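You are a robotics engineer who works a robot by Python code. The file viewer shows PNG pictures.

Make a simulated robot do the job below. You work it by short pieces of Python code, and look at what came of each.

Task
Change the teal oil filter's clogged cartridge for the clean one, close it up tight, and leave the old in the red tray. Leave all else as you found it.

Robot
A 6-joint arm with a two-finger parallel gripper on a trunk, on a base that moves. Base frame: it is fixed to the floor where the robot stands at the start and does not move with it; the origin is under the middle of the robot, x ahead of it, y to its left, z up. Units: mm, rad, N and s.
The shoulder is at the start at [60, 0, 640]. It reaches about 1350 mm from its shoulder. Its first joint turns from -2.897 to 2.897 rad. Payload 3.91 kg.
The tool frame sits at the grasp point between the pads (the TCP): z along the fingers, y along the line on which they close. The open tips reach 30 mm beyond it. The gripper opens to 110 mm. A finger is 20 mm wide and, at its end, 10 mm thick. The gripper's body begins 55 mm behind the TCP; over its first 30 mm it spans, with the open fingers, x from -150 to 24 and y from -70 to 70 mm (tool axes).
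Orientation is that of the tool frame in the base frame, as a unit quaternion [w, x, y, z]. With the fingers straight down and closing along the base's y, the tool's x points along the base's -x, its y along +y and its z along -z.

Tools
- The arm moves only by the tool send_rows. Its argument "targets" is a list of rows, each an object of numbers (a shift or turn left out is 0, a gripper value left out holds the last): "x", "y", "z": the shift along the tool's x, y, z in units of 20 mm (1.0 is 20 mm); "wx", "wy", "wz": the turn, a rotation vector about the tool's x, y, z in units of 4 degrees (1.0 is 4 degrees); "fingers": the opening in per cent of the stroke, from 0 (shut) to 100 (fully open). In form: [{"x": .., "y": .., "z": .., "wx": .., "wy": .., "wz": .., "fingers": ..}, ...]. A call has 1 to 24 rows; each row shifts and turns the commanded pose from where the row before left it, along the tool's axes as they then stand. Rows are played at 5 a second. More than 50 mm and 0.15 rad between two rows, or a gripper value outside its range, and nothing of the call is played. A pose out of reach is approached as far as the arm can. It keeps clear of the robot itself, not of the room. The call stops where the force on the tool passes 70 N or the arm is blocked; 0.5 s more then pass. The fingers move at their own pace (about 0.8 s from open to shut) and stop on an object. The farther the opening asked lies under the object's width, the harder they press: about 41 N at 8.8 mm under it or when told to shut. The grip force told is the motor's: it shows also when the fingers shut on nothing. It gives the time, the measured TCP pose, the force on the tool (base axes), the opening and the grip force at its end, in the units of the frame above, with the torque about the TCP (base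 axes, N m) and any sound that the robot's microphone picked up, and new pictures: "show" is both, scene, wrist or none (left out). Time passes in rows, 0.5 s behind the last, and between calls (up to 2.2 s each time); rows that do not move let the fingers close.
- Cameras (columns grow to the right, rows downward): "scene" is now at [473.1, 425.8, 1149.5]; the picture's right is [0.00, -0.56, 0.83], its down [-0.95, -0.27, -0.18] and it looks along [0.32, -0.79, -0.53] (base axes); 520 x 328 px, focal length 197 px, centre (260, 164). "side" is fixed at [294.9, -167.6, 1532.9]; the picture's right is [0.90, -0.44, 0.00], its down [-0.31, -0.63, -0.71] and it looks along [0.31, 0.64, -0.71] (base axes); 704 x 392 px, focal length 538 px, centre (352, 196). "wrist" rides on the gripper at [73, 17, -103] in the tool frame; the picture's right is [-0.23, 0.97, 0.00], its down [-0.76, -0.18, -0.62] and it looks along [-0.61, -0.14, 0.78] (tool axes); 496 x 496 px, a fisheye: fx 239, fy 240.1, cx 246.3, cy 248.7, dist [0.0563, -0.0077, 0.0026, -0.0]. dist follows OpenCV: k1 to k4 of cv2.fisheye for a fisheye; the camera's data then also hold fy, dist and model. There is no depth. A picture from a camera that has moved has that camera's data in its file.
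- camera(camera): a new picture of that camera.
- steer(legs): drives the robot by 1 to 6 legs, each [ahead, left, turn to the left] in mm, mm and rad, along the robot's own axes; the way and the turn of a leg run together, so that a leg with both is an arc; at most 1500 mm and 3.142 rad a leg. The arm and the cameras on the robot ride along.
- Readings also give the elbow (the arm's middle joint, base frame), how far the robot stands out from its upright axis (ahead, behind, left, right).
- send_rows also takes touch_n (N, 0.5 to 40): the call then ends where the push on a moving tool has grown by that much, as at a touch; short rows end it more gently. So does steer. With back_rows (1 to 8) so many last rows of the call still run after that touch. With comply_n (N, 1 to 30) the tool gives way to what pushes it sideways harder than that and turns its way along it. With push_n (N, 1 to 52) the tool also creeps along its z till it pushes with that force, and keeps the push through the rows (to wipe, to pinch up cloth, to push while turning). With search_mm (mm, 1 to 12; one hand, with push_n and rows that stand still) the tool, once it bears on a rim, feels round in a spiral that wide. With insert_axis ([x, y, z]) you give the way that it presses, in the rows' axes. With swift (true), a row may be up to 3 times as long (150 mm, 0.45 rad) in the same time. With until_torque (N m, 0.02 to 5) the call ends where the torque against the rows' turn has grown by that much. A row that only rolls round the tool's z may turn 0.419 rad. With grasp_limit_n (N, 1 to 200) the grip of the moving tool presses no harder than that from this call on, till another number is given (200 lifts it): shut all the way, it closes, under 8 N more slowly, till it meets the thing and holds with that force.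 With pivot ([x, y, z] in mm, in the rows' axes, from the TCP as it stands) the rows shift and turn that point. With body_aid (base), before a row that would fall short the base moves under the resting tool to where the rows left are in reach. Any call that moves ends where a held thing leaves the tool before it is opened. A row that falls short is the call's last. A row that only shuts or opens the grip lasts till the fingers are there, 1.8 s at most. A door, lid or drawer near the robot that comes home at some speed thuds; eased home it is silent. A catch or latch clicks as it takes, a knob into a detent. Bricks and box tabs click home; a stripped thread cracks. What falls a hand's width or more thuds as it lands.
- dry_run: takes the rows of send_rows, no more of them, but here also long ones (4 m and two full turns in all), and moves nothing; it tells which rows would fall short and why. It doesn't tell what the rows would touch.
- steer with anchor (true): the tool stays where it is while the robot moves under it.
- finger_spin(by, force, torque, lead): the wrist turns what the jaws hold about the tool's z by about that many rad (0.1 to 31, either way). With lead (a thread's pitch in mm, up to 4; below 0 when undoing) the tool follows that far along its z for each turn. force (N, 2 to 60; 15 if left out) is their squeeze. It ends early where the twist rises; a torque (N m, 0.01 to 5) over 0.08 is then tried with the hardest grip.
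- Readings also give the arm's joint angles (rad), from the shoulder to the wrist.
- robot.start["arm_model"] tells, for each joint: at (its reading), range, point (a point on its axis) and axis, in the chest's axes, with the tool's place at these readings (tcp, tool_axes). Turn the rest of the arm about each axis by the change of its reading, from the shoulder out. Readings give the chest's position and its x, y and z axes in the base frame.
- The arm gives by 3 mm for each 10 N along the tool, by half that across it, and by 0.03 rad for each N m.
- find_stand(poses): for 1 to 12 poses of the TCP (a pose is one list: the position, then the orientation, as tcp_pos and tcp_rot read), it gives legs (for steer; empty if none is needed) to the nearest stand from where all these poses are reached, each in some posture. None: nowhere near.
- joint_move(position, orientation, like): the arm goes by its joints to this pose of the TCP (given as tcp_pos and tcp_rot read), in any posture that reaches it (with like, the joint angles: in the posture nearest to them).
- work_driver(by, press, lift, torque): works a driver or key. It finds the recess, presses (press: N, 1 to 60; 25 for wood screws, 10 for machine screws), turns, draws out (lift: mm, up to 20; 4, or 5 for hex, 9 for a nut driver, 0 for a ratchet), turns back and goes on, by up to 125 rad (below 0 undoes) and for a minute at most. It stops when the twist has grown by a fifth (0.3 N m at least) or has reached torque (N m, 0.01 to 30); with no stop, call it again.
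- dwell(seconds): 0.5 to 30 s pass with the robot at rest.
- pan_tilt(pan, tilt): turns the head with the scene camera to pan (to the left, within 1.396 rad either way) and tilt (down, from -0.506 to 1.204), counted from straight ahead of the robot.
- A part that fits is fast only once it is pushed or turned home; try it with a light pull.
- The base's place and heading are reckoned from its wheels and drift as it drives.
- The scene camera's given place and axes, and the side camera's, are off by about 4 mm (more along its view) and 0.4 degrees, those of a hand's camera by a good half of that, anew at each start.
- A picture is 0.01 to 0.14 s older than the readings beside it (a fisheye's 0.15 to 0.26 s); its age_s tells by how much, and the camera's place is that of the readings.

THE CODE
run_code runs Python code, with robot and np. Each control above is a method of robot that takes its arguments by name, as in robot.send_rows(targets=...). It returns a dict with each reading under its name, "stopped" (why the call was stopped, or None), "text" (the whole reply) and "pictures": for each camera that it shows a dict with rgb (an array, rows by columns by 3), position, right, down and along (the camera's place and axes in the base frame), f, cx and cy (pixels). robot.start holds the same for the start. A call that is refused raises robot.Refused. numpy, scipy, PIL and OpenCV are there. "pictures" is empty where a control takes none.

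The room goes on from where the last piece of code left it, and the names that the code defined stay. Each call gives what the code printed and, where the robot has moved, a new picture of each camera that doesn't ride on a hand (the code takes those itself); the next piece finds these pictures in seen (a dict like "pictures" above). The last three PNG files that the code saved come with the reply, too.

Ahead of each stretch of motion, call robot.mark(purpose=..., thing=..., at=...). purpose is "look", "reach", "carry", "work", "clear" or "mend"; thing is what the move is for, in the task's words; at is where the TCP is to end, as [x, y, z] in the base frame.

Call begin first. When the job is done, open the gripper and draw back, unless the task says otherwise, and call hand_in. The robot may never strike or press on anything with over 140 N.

Request:
begin()

```text
The code runs in /workdir/runs/start0.
time: 0.0
tcp_pos: [334.4, 491.0, 1063.7]
tcp_rot: [0.0, 0.0, 1.0, -0.001]
force: [0.2, 0.2, 0.6]
wrist_torque: [0.0, -0.01, 0.0]
gripper_width: 110.2
finger_force: 0.0
joint angles: [-1.061, -0.058, 0.0, 1.648, 0.0, 1.55, 1.061]
elbow: [65.8, 10.7, 1237.1]
robot x, y, heading: [1.2, 0.6, -0.001]
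stands out: [487.0, 305.0, 561.0, 305.0]
chest position: [62.1, 2.9, 638.8]
chest axes: [[1.0, 0.0, -0.0018], [0.0, 1.0, -0.0016], [0.0018, 0.0016, 1.0]]
head pan, tilt: [-0.977, -0.328]
at 0 s; pictures: scene, side
```

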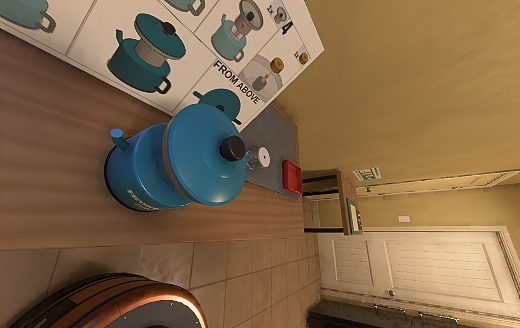

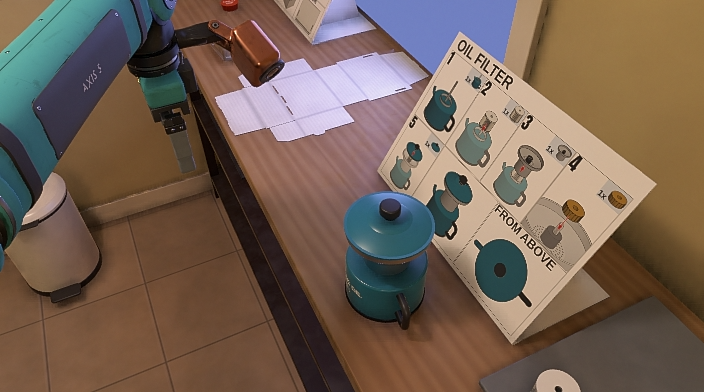

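```python
from PIL import Image
import cv2
print(robot.start.keys())
print(robot.start['text'])
print(robot.start['arm_model'])
P=robot.start['pictures']
for k in P: print(k,{a:b for a,b in P[k].items() if a!='rgb'})
def save(img,name,box=None,s=1):
    im=Image.fromarray(np.asarray(img).astype(np.uint8))
    if box: im=im.crop(box)
    if s!=1: im=im.resize((int(im.width*s),int(im.height*s)),Image.LANCZOS)
    im.save(name)
save(P['side']['rgb'],'a.png',(370,20,670,350),4)
save(P['scene']['rgb'],'b.png',None,3)
w=robot.camera(camera='wrist')
print(w['text'])
save(w['pictures']['wrist']['rgb'],'c.png',None,2)
```

```text
dict_keys(['stopped', 'text', 'time', 'tcp_pos', 'tcp_rot', 'force', 'wrist_torque', 'gripper_width', 'finger_force', 'joint angles', 'elbow', 'robot x, y, heading', 'stands out', 'chest position', 'chest axes', 'head pan, tilt', 'pictures', 'arm_model'])
time: 0.0
tcp_pos: [334.4, 491.0, 1063.7]
tcp_rot: [0.0, 0.0, 1.0, -0.001]
force: [0.2, 0.2, 0.6]
wrist_torque: [0.0, -0.01, 0.0]
gripper_width: 110.2
finger_force: 0.0
joint angles: [-1.061, -0.058, 0.0, 1.648, 0.0, 1.55, 1.061]
elbow: [65.8, 10.7, 1237.1]
robot x, y, heading: [1.2, 0.6, -0.001]
stands out: [487.0, 305.0, 561.0, 305.0]
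chest position: [62.1, 2.9, 638.8]
chest axes: [[1.0, 0.0, -0.0018], [0.0, 1.0, -0.0016], [0.0018, 0.0016, 1.0]]
head pan, tilt: [-0.977, -0.328]
{'at': [-1.06186, -0.05794, 0.0, 1.64777, -0.0007, 1.55073, 1.06168], 'range': [[-2.86234, 2.86234], [-1.46608, 2.05949], [0.0, 0.0], [0.03491, 2.56563], [-2.86234, 2.86234], [-2.00713, 2.00713], [-3.00197, 3.00197]], 'point': [[-0.9, -0.8, -149.4], [-1.2, -1.0, 0.6], [-6.5, -10.3, 178.2], [3.5, 8.4, 595.1], [89.2, 162.0, 638.4], [270.5, 486.9, 632.2], [270.7, 487.0, 562.2]], 'axis': [[0.0018, 0.0016, -1.0], [-0.8732, 0.4873, -0.0008], [0.0, 0.0, 0.0], [-0.8732, 0.4873, -0.0008], [0.4873, 0.8731, -0.0168], [-0.8732, 0.4873, -0.0016], [0.003, 0.0021, -1.0]], 'slides': [False, False, False, False, False, False, False], 'tcp': [271.1, 487.3, 427.2], 'tool_axes': [[-1.0, -0.0001, -0.003], [-0.0001, 1.0, 0.0021], [0.003, 0.0021, -1.0]]}
scene {'position': array([ 473.1,  425.8, 1149.5]), 'right': array([ 6.000e-04, -5.587e-01,  8.294e-01]), 'down': array([-0.9468, -0.2673, -0.1794]), 'along': array([ 0.3219, -0.7851, -0.5291]), 'f': 197.1, 'cx': 260.0, 'cy': 164.0, 'age_s': 0.042}
wrist {'position': array([ 261.7,  506.1, 1166.8]), 'right': array([ 2.275e-01,  9.738e-01, -6.000e-04]), 'down': array([ 0.7614, -0.1776,  0.6235]), 'along': array([ 0.607 , -0.1423, -0.7818]), 'f': 239.0, 'cx': 246.3, 'cy': 248.7, 'fy': 240.1, 'dist': array([ 0.0563, -0.0077,  0.0026, -0.    ]), 'model': 'fisheye', 'age_s': 0.218}
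side {'position': array([ 294.9, -167.6, 1532.9]), 'right': array([ 0.8984, -0.4391,  0.    ]), 'down': array([-0.3097, -0.6336, -0.709 ]), 'along': array([ 0.3113,  0.637 , -0.7052]), 'f': 538.5, 'cx': 352.0, 'cy': 196.0, 'age_s': 0.016}
taken
at 0 s; pictures: a.png, b.png, c.png
```

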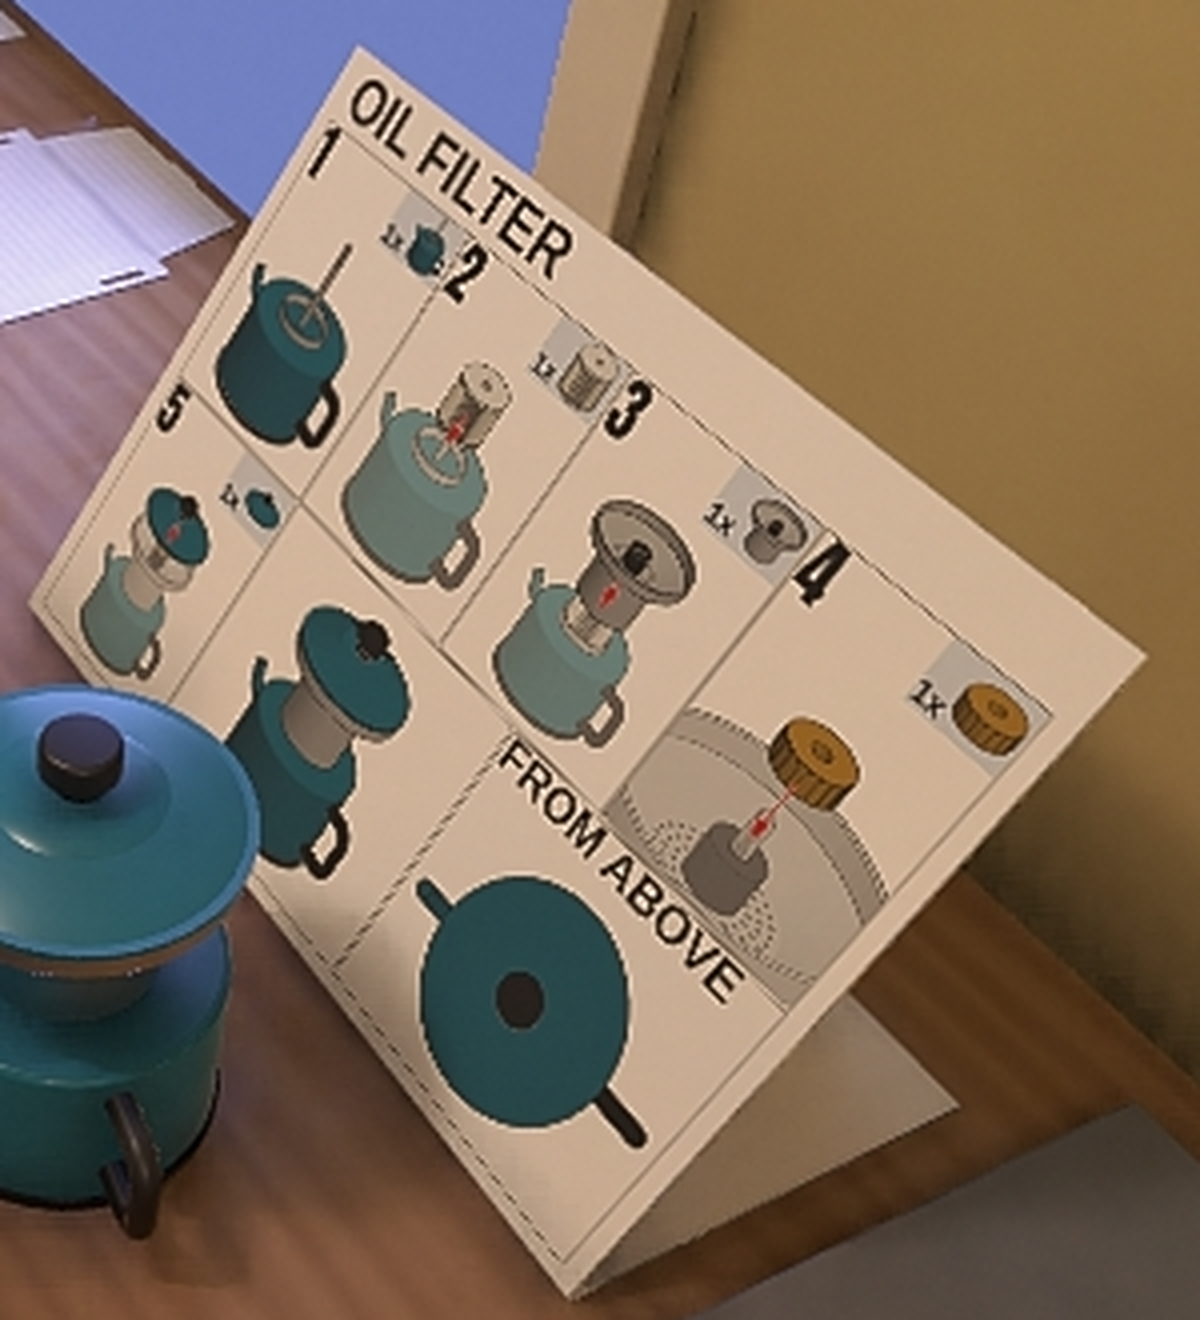

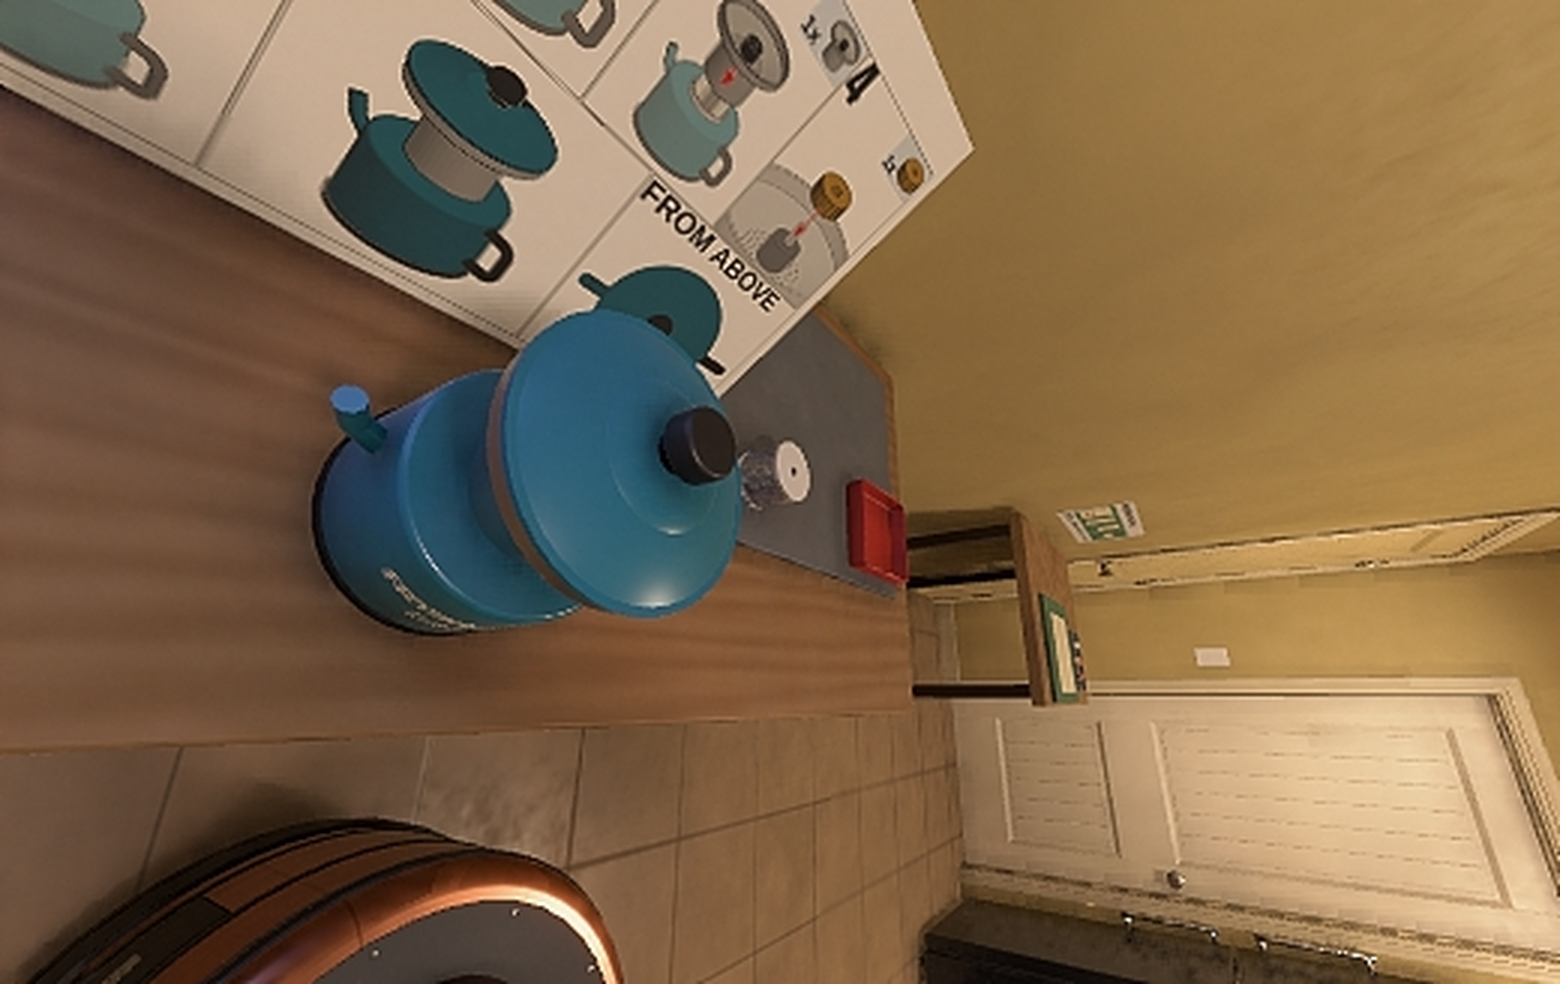

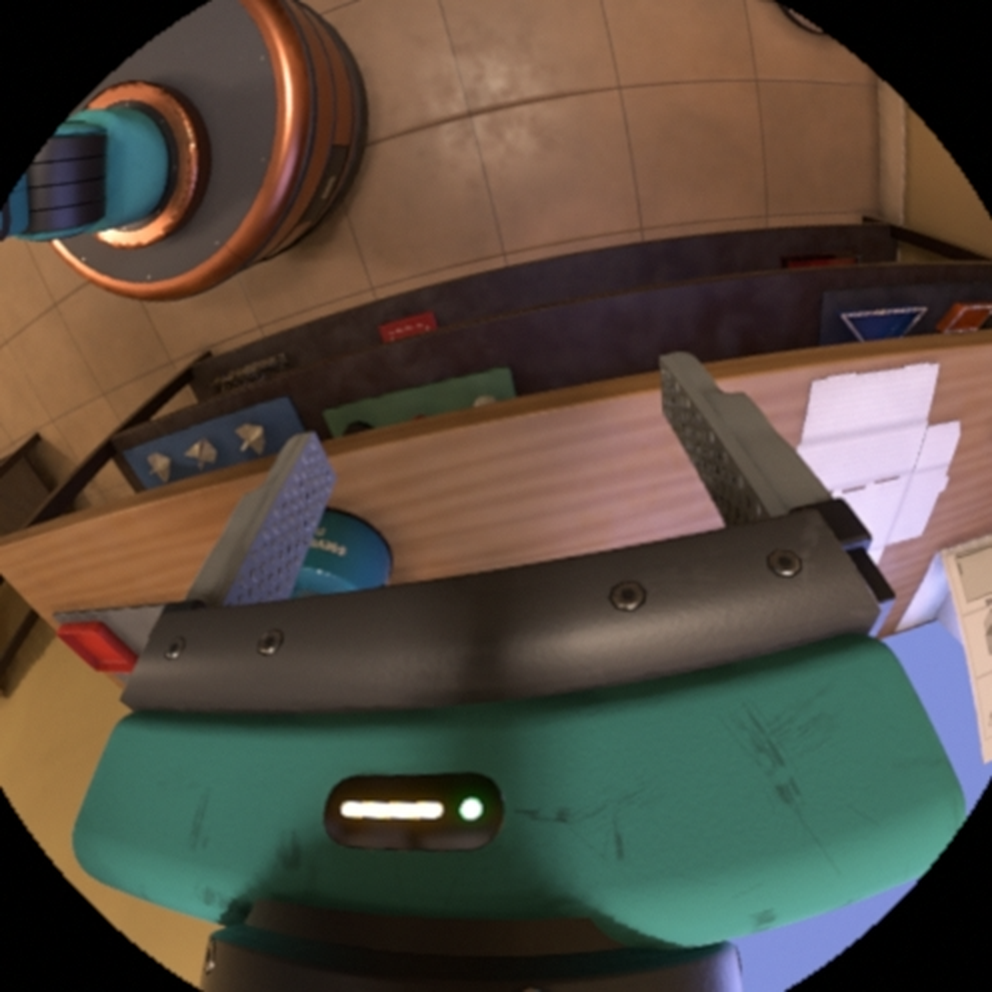

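```python
from scipy.spatial.transform import Rotation as Rot
from scipy.optimize import least_squares
def pic(cam,n=1):
    ims=[]
    for i in range(n):
        p=robot.camera(camera=cam)['pictures'][cam]; ims.append(p['rgb'].astype(float))
    p=dict(p); p['rgb']=np.clip(np.mean(ims,0).round(),0,255).astype(np.uint8); return p
def ray(p,u,v):
    if p.get('model')=='fisheye':
        K=np.array([[p['f'],0,p['cx']],[0,p['fy'],p['cy']],[0,0,1]])
        xd=(u-p['cx'])/p['f']; yd=(v-p['cy'])/p['fy']; td=np.hypot(xd,yd); t=td; k=p['dist']
        for i in range(30): t=td/(1+k[0]*t**2+k[1]*t**4+k[2]*t**6+k[3]*t**8)
        d=np.array([np.sin(t)*xd/max(td,1e-9),np.sin(t)*yd/max(td,1e-9),np.cos(t)])
    else: d=np.array([(u-p['cx'])/p['f'],(v-p['cy'])/p['f'],1])
    d=d[0]*p['right']+d[1]*p['down']+d[2]*p['along']
    return np.array(p['position']),d/np.linalg.norm(d)
def proj(p,X):
    X=np.atleast_2d(X)-p['position']
    x,y,z=X@p['right'],X@p['down'],X@p['along']
    if p.get('model')=='fisheye':
        r=np.hypot(x,y); t=np.arctan2(r,z); k=p['dist']; td=t*(1+k[0]*t**2+k[1]*t**4+k[2]*t**6+k[3]*t**8)
        return np.c_[p['cx']+p['f']*td*x/r,p['cy']+p['fy']*td*y/r]
    return np.c_[p['cx']+p['f']*x/z,p['cy']+p['f']*y/z]
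def tri(*obs):
    A=np.zeros((3,3));b=np.zeros(3);R=[ray(*o) for o in obs]
    for o,d in R:
        M=np.eye(3)-np.outer(d,d);A+=M;b+=M@o
    X=np.linalg.solve(A,b)
    return X.round(1),[round(float(np.linalg.norm(np.cross(X-o,d))),1) for o,d in R]
def onz(p,u,v,z):
    o,d=ray(p,u,v); return (o+d*(z-o[2])/d[2]).round(1)
S0=pic('side',4);C0=pic('scene',4);W0=pic('wrist',2)
save(S0['rgb'],'a.png',(320,180,470,340),7)
save(C0['rgb'],'b.png',(90,90,320,230),6)
save(S0['rgb'],'c.png',None,2.2)
```

```text
at 0 s; pictures: a.png, b.png, c.png
```

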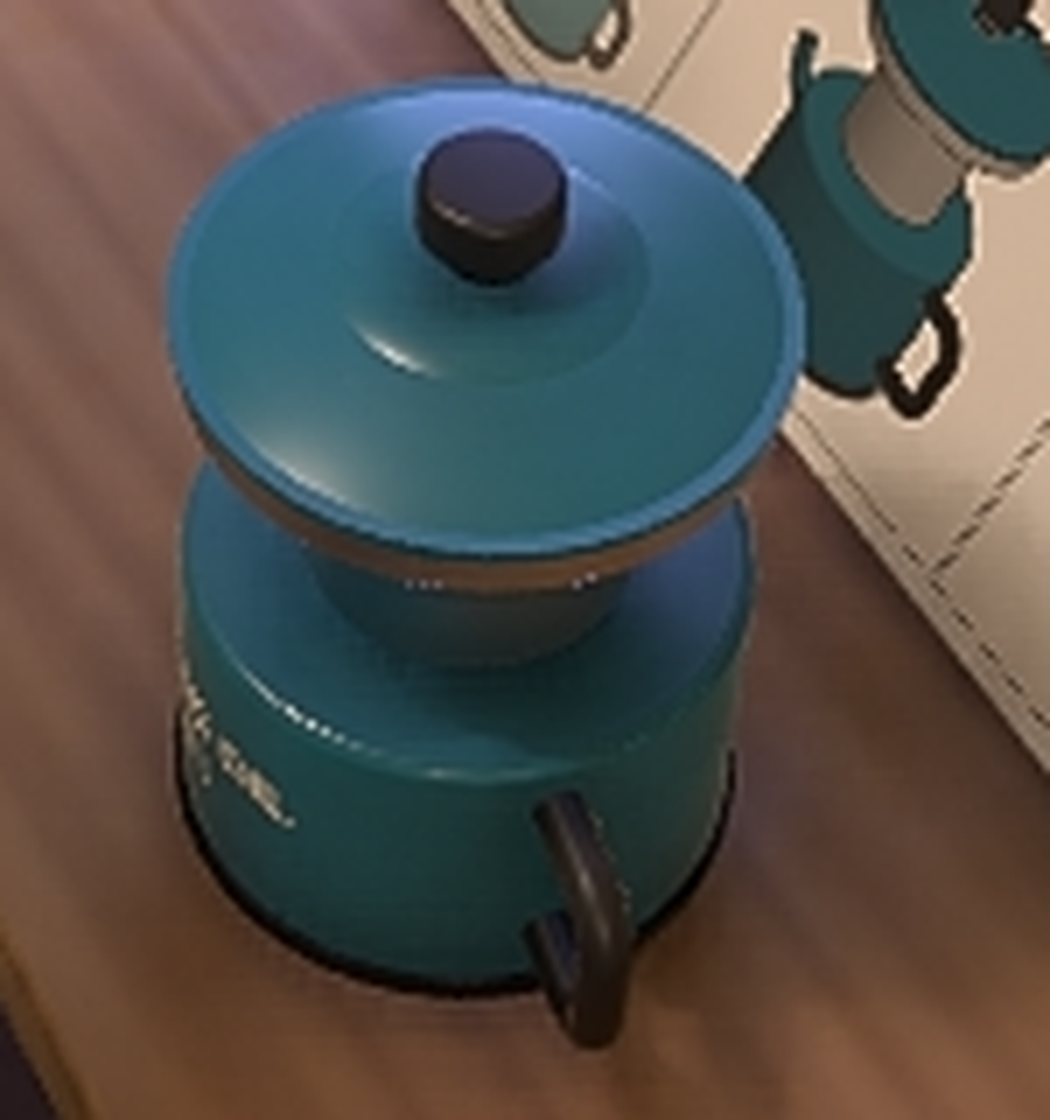

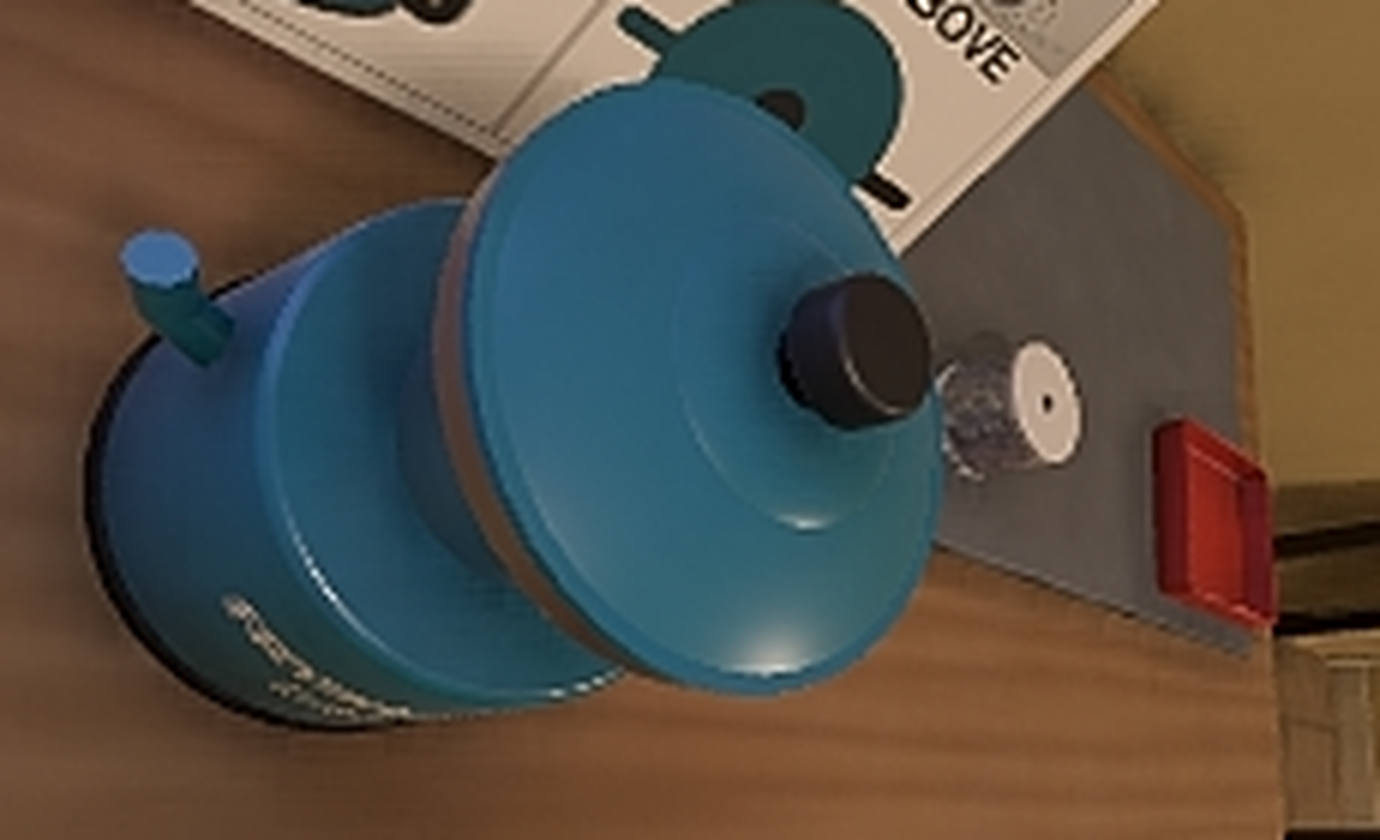

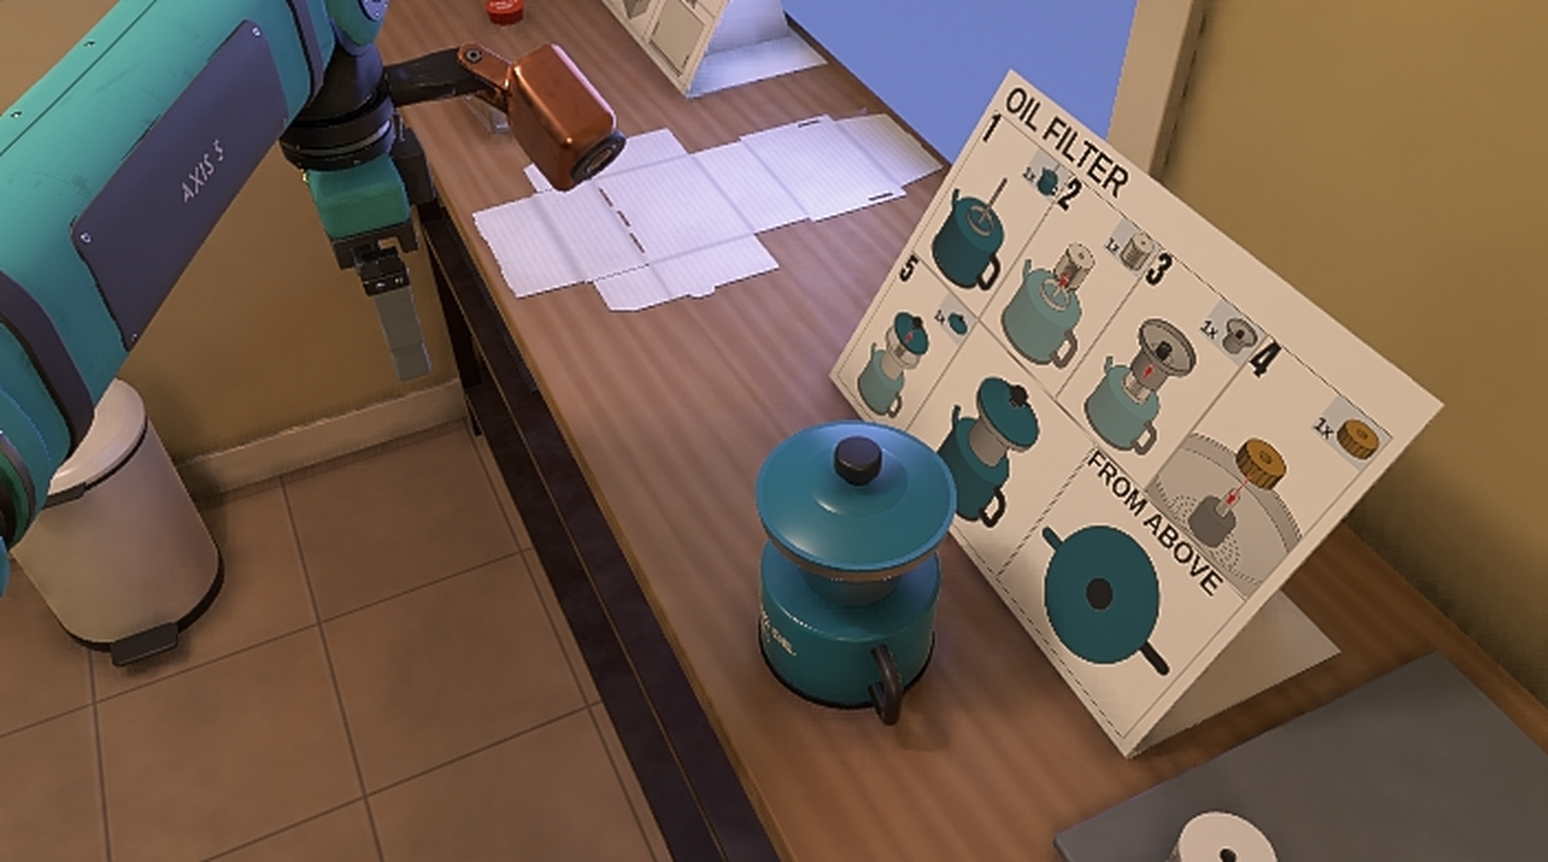

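```python
print('knob',tri((S0,390.3,205.4),(C0,237.8,147.7)))
print('cart',tri((S0,558.2,388.6),(C0,264.5,157)))
print('card tr',tri((S0,1443/2.2,404/2.2),(C0,972/3,148/3)))
print('card mid bottom',tri((S0,370+333/4,20+970/4),(C0,520/3,335/3)))
print('above centre',tri((S0,370+519/4,20+1000/4),(C0,90+780/6,90+110/6)))
def circ(c,r,n=90):
    a=np.linspace(0,2*np.pi,n);return np.c_[c[0]+r*np.cos(a),c[1]+r*np.sin(a),np.full(n,c[2])]
def fitcirc(obs,x0):
    def f(x):
        e=[]
        for p,pts in obs:
            for u,v in pts:
                o,d=ray(p,u,v);X=o+d*(x[2]-o[2])/d[2];e.append(np.hypot(*(X[:2]-x[:2]))-x[3])
        return e
    r=least_squares(f,x0);return r.x.round(1),np.round(r.fun,1)
sa=lambda L:[(320+u/7,180+v/7) for u,v in L]
ca=lambda L:[(90+u/6,90+v/6) for u,v in L]
print('lid',fitcirc([(S0,sa([(168,310),(490,77),(806,325),(490,553),(250,150),(730,165),(250,478),(720,490)])),(C0,ca([(660,78),(467,320),(760,695),(944,480),(550,585),(850,183),(520,145)]))],[590,280,980,70]))
print('base',fitcirc([(S0,sa([(173,740),(205,850),(300,953),(450,998),(690,895),(735,770)])),(C0,ca([(83,480),(110,385),(155,338),(130,610),(220,700),(340,730)]))],[590,280,800,70]))
print('shoulder',fitcirc([(S0,sa([(185,540),(260,690),(470,775),(680,700),(752,550)])),(C0,ca([(262,420),(320,265),(445,203),(315,580),(430,680),(560,692)]))],[590,280,900,70]))
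```

```text
knob (array([ 564.5,  265.6, 1010.3]), [0.2, 0.2])
cart (array([666.7,  -1.9, 876.6]), [0.8, 0.8])
card tr (array([ 830.1,   94.2, 1086. ]), [0.1, 0.1])
card mid bottom (array([684.9, 251.9, 835.1]), [0.9, 0.9])
above centre (array([713.8, 180.8, 883.1]), [1.5, 1.5])
lid (array([565. , 265.4, 974.6,  64.6]), array([-0.8, -0.2, -1.1, -0.7, -1.1,  0.1,  1.3, -0.3,  0.2,  0.1, -0.5,
        0.5,  1.2,  1. ,  0.3]))
base (array([565.4, 265.5, 820.7,  63.7]), array([ 1. , -0.8,  0.4,  0.6, -0.5,  0.1,  0.9,  0.8, -0.8, -1.3, -0.2,
       -0.2]))
shoulder (array([565.4, 266.3, 898.2,  60.3]), array([ 0.6, -0.1,  0.9, -0.8,  0.1,  0.1,  0. ,  0.2, -0.6, -0. , -0.4]))
at 0 s; pictures: none, as the robot has not moved
```

```python
for n,(u,v) in dict(card_bl=(831,378),card_br=(1130,757),card_back=(1340,651),mat_fl=(1056,838),mat_bl=(1437,652),edge1=(780,860),edge2=(540,380),paper=(518,297),paper2=(610,310),paper3=(778,268),backedge=(1547,710)).items():
    print(n,onz(S0,u/2.2,v/2.2,820))
for n,(u,v) in dict(tray1=(1155,435),tray2=(1160,592),mat=(1252,657),mat2=(935,545),mat3=(1225,225)).items():
    print(n,onz(C0,90+u/6,90+v/6,822))
for n,(u,v) in dict(tray1=(1183,418),tray2=(1193,592),tray3=(1268,470),tray4=(1275,625)).items():
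    print(n,onz(C0,90+u/6,90+v/6,843))
print(tri((S0,1010/2.2,68/2.2),(W0,1,1)))
save(C0['rgb'],'b.png',(235,130,315,205),12)
save(W0['rgb'],'c.png',(10,280,110,360),9)
save(S0['rgb'],'a.png',(480,130,620,270),8)
```

```text
card_bl [684.6 514.7 820. ]
card_br [687.5  94.5 820. ]
card_back [876.6  96.4 820. ]
mat_fl [609.4  69.2 820. ]
mat_bl [938.6  65.1 820. ]
edge1 [445.7 133.  820. ]
edge2 [450.2 626.4 820. ]
paper [468.2 749.4 820. ]
paper2 [540.9 691.9 820. ]
paper3 [713.5 680.7 820. ]
backedge [968.8  -2.8 820. ]
tray1 [ 722.  -214.6  822. ]
tray2 [ 620.1 -213.3  822. ]
mat [ 597.5 -348.7  822. ]
mat2 [603.8   9.5 822. ]
mat3 [ 935.7 -348.5  822. ]
tray1 [ 728.8 -213.   843. ]
tray2 [ 618.1 -215.6  843. ]
tray3 [ 730.2 -349.3  843. ]
tray4 [ 616.8 -342.2  843. ]
(array([ 501.2,  445.5, 1236.4]), [217.3, 217.3])
at 0 s; pictures: b.png, c.png, a.png
```

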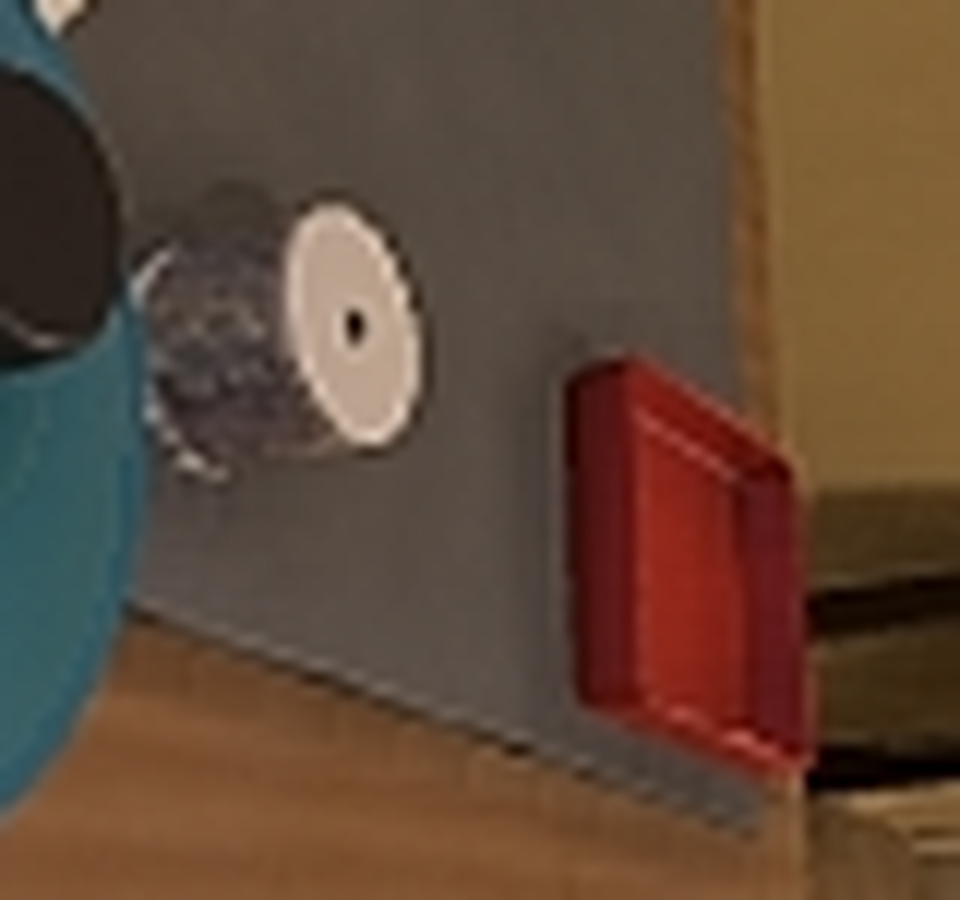

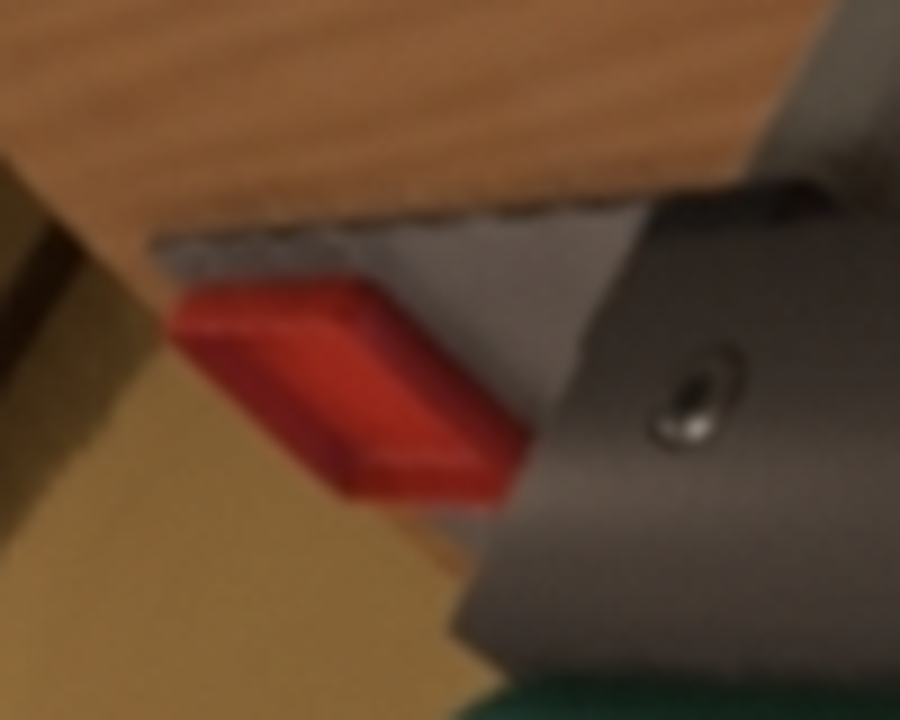

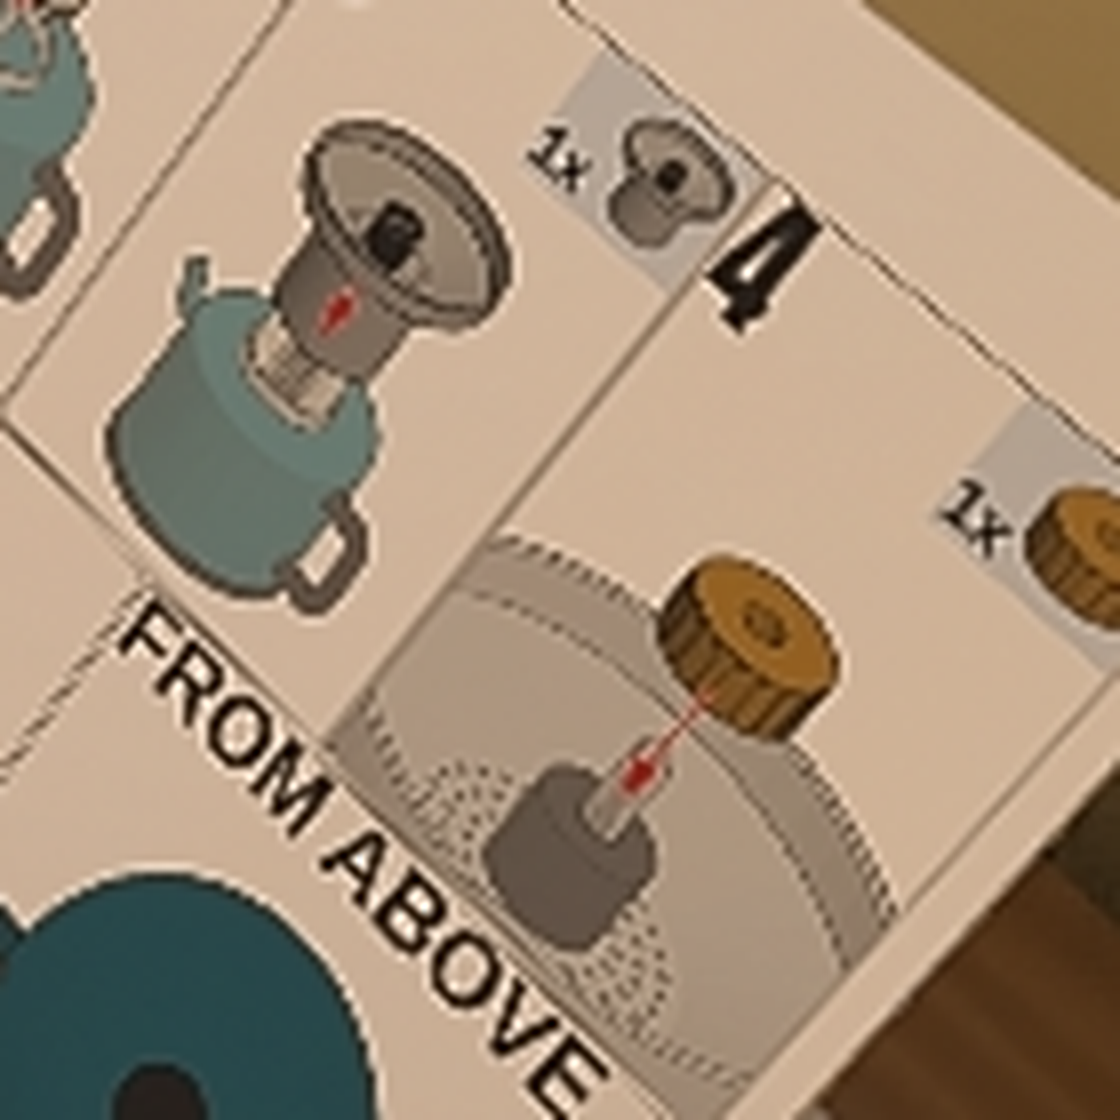

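```python
robot.mark(purpose='look',thing='teal oil filter',at=[334.4,491.0,1063.7])
r=robot.pan_tilt(pan=0.0,tilt=0.5)
print(r['text'])
p=r['pictures']['scene'];print({a:b for a,b in p.items() if a!='rgb'})
last=r
save(p['rgb'],'a.png',None,2.5)
```

```text
time: 1.6
tcp_pos: [334.5, 491.1, 1063.3]
tcp_rot: [-0.001, 0.0, 1.0, -0.001]
force: [0.3, -1.2, -0.6]
wrist_torque: [0.02, -0.01, 0.0]
gripper_width: 110.2
finger_force: 0.1
joint angles: [-1.061, -0.058, 0.0, 1.648, 0.0, 1.552, 1.061]
elbow: [67.2, 13.7, 1235.7]
robot x, y, heading: [1.2, 0.6, -0.001]
stands out: [446.0, 305.0, 561.0, 305.0]
chest position: [62.1, 2.9, 638.8]
chest axes: [[1.0, 0.0, -0.0018], [0.0, 1.0, -0.0016], [0.0018, 0.0016, 1.0]]
head pan, tilt: [-0.002, 0.499]
{'position': array([ 398.4,  490.7, 1100.8]), 'right': array([ 2.0e-04, -1.0e+00,  3.1e-03]), 'down': array([-0.8771,  0.0014,  0.4803]), 'along': array([-0.4803, -0.0028, -0.8771]), 'f': 197.1, 'cx': 260.0, 'cy': 164.0, 'age_s': 0.027}
at 2 s; pictures: scene, side, a.png
```

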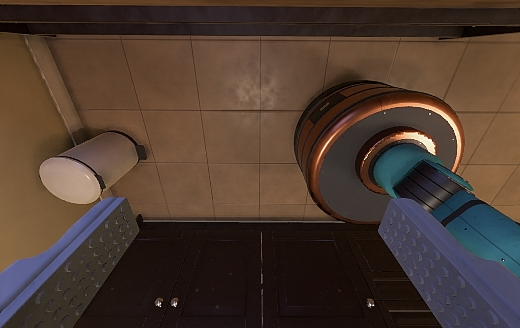

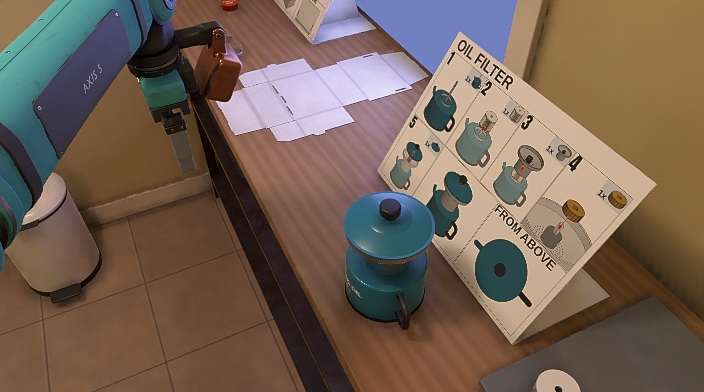

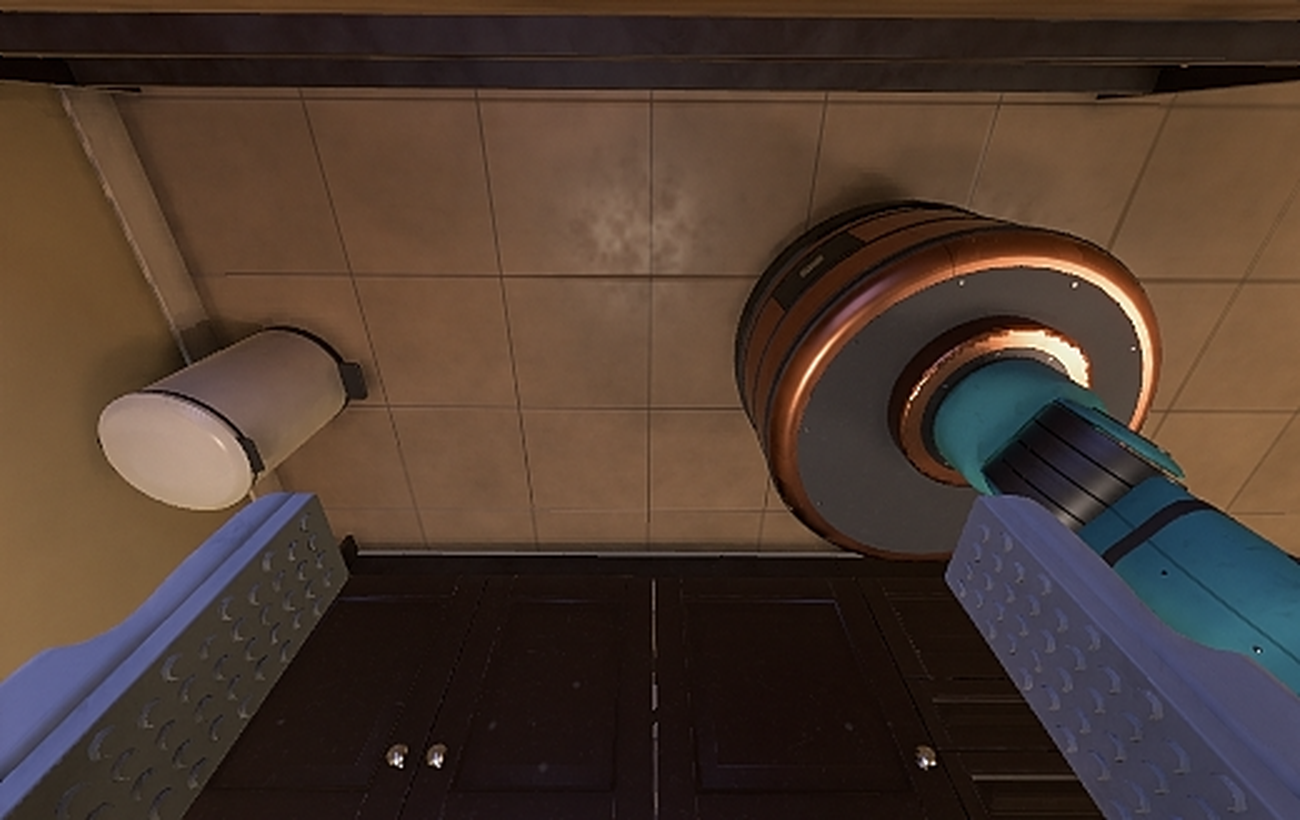

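```python
def Rq(q): return Rot.from_quat([q[1],q[2],q[3],q[0]])
DOWN=Rq([0,0,1,0])
def yawR(a): return Rot.from_euler('z',a)*DOWN
C1=pic('scene',4);W1=pic('wrist',4)
def toolpts(r,pts): return np.array(r['tcp_pos'])+Rq(r['tcp_rot']).apply(pts)
tips=toolpts(last,[[-10,55.1,30],[10,55.1,30],[-10,-55.1,30],[10,-55.1,30]])
print(proj(C1,tips)*2.5);print(proj(W1,tips)*2)
def overlay(p,name,box,s,curves=(),pts=()):
    im=Image.fromarray(p['rgb']).crop(box);im=np.array(im.resize((int(im.width*s),int(im.height*s)),Image.LANCZOS))
    cols=[(255,255,0),(0,255,0),(255,0,255),(0,255,255),(255,80,0)]
    for i,c in enumerate(curves):
        uv=(proj(p,c)-box[:2])*s
        for q in uv: cv2.circle(im,(int(q[0]),int(q[1])),1,cols[i%5],-1)
    for X in pts:
        q=(proj(p,X)[0]-box[:2])*s;cv2.drawMarker(im,(int(q[0]),int(q[1])),(255,0,0),cv2.MARKER_CROSS,12,1)
    Image.fromarray(im).save(name)
overlay(C1,'a.png',(100,180,420,260),4.5,pts=tips)
overlay(W1,'b.png',(120,160,380,270),5.5,pts=tips)
from scipy.interpolate import CubicSpline
def path_rows(way,R1=None,fingers=None,vmax=36,acc=14,start=None,blend=25,frange=(0,0.8),rrange=(0,1)):
    """smooth rows through base-frame waypoints; corners are rounded"""
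    r=start or last
    p0=np.array(r['tcp_pos'],float);R0=Rq(r['tcp_rot'])
    if R1 is None:R1=R0
    W=[p0]+[np.array(w,float) for w in way];pts=[W[0]]
    for i in range(1,len(W)-1):
        a,b,c=W[i-1],W[i],W[i+1];la,lc=np.linalg.norm(a-b),np.linalg.norm(c-b)
        bl=blend[i-1] if hasattr(blend,'__len__') else blend
        A=b+(a-b)/la*min(bl,la*(0.5 if i>1 else 1));Cc=b+(c-b)/lc*min(bl,lc*(0.5 if i<len(W)-2 else 1))
        for t in np.linspace(0,1,12):pts.append((1-t)**2*A+2*t*(1-t)*b+t*t*Cc)
    pts.append(W[-1]);pts=np.array(pts)
    s=np.r_[0,np.cumsum(np.linalg.norm(np.diff(pts,axis=0),axis=1)+1e-9)];L=s[-1]
    dR=(R0.inv()*R1).as_rotvec();ang=np.linalg.norm(dR)
    n=1
    while True:
        k=np.arange(n);v=np.minimum(vmax,acc*(np.minimum(k,n-1-k)+0.5))
        if v.sum()>=L and ang*v.max()/v.sum()/(rrange[1]-rrange[0])<0.145:break
        n+=1
    f=np.cumsum(v)/v.sum();rows=[];pp,Rp=p0,R0;g0=min(100,r['gripper_width']/1.1)
    for fi in f:
        p=np.array([np.interp(fi*L,s,pts[:,j]) for j in range(3)])
        R=R0*Rot.from_rotvec(dR*np.clip((fi-rrange[0])/(rrange[1]-rrange[0]),0,1))
        d=Rp.inv().apply(p-pp)/20;w=(Rp.inv()*R).as_rotvec()/np.radians(4)
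        row=dict(x=d[0],y=d[1],z=d[2],wx=w[0],wy=w[1],wz=w[2])
        if fingers is not None and fi>=frange[0]: row['fingers']=fingers/1.1
        rows.append({a:float(b) for a,b in row.items()});pp,Rp=p,R
    return rows
def brief(r):
    t=[l for l in r['text'].split('\n') if not l.startswith(('elbow','robot x','stands','chest','head pan'))]
    print(' | '.join(t))
def send(rows,quiet=False,**k):
    global last
    for i in range(0,len(rows),24):
        last=robot.send_rows(targets=rows[i:i+24],**k)
        if not quiet or last['stopped']: brief(last)
        if last['stopped']:break
    return last
rows=path_rows([[565,265.5,1068]],DOWN,fingers=55)
print(len(rows),robot.dry_run(targets=rows)['text'])
print(robot.find_stand(poses=[[565,265,1100,0,0,1,0],[673,-278,880,0,0,1,0],[535,480,880,0,0,1,0],[520,80,850,0,0,1,0]]))
```

```text
[[327.63789187 496.42984559]
 [360.21401827 579.11311325]
 [965.44764646 496.03185753]
 [933.56870153 578.65485964]]
[[669.82564878 413.66960456]
 [667.70485599 357.36258545]
 [352.12071159 475.82988548]
 [329.28576584 428.23241327]]
12 every row is in reach
{'stopped': None, 'text': 'legs: []', 'legs': [], 'pictures': {}}
at 2 s; pictures: scene, side, a.png, b.png
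```

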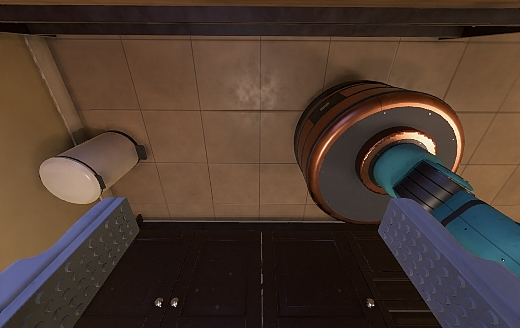

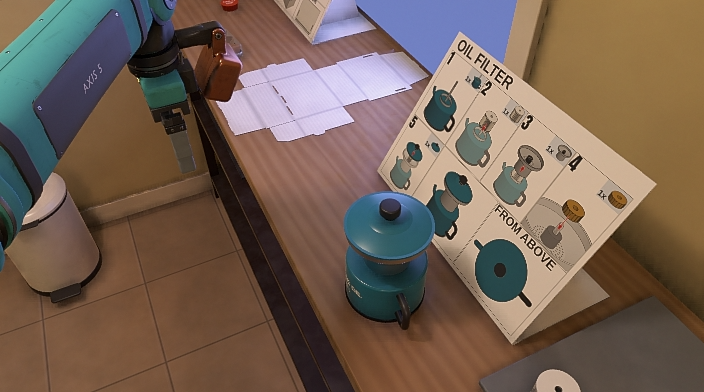

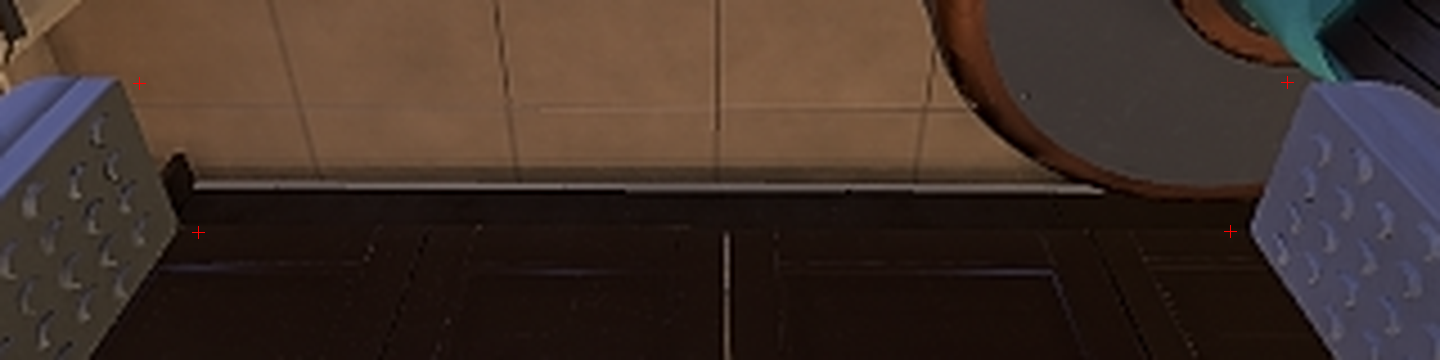

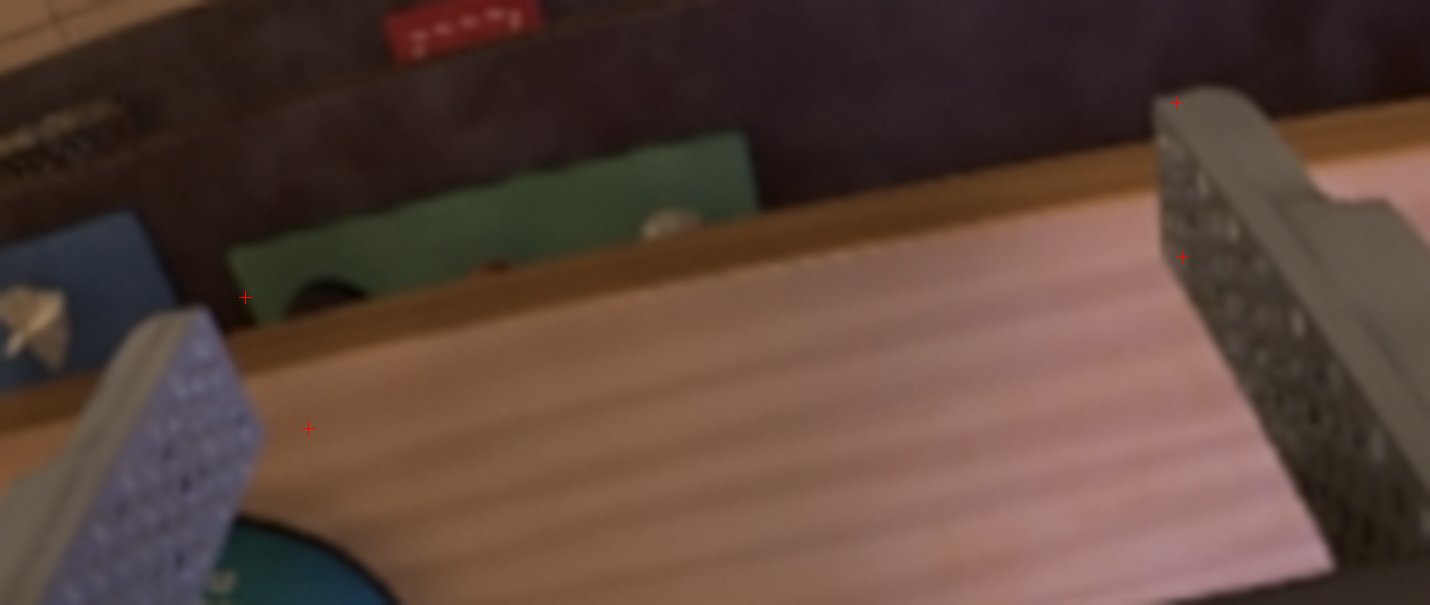

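```python
SH={}
def shots(name,n=3):
    d={c:pic(c,n) for c in ('scene','wrist','side')}
    d['pos']=np.array(last['tcp_pos'],float);d['R']=Rq(last['tcp_rot']);d['w']=last['gripper_width'];SH[name]=d;return d
SH['open']=dict(scene=C1,wrist=W1,side=S0,pos=np.array(last['tcp_pos']),R=Rq(last['tcp_rot']),w=110.2)
robot.mark(purpose='reach',thing='oil filter lid',at=[565,265.5,1024])
send(path_rows([[565,265.5,1060]],DOWN,fingers=55))
d=shots('overlid')
cv=[circ([565,265.5,1010.3],14.7),circ([565,265.5,974.6],64.6)]
overlay(d['scene'],'a.png',(0,0,520,328),2.8,cv)
overlay(d['wrist'],'b.png',(130,70,370,310),5,cv)
```

```text
time: 5.2 | tcp_pos: [565.6, 265.0, 1062.5] | tcp_rot: [0.001, 0.0, 1.0, -0.001] | force: [0.0, 0.1, -0.5] | wrist_torque: [0.0, 0.0, 0.02] | gripper_width: 55.0 | finger_force: 0.2 | joint angles: [-0.485, -0.045, 0.0, 1.637, -0.002, 1.546, 0.485] | joints allow a turn about the tool's z of: [2.443, -3.491]
at 5 s; pictures: scene, side, a.png, b.png
```

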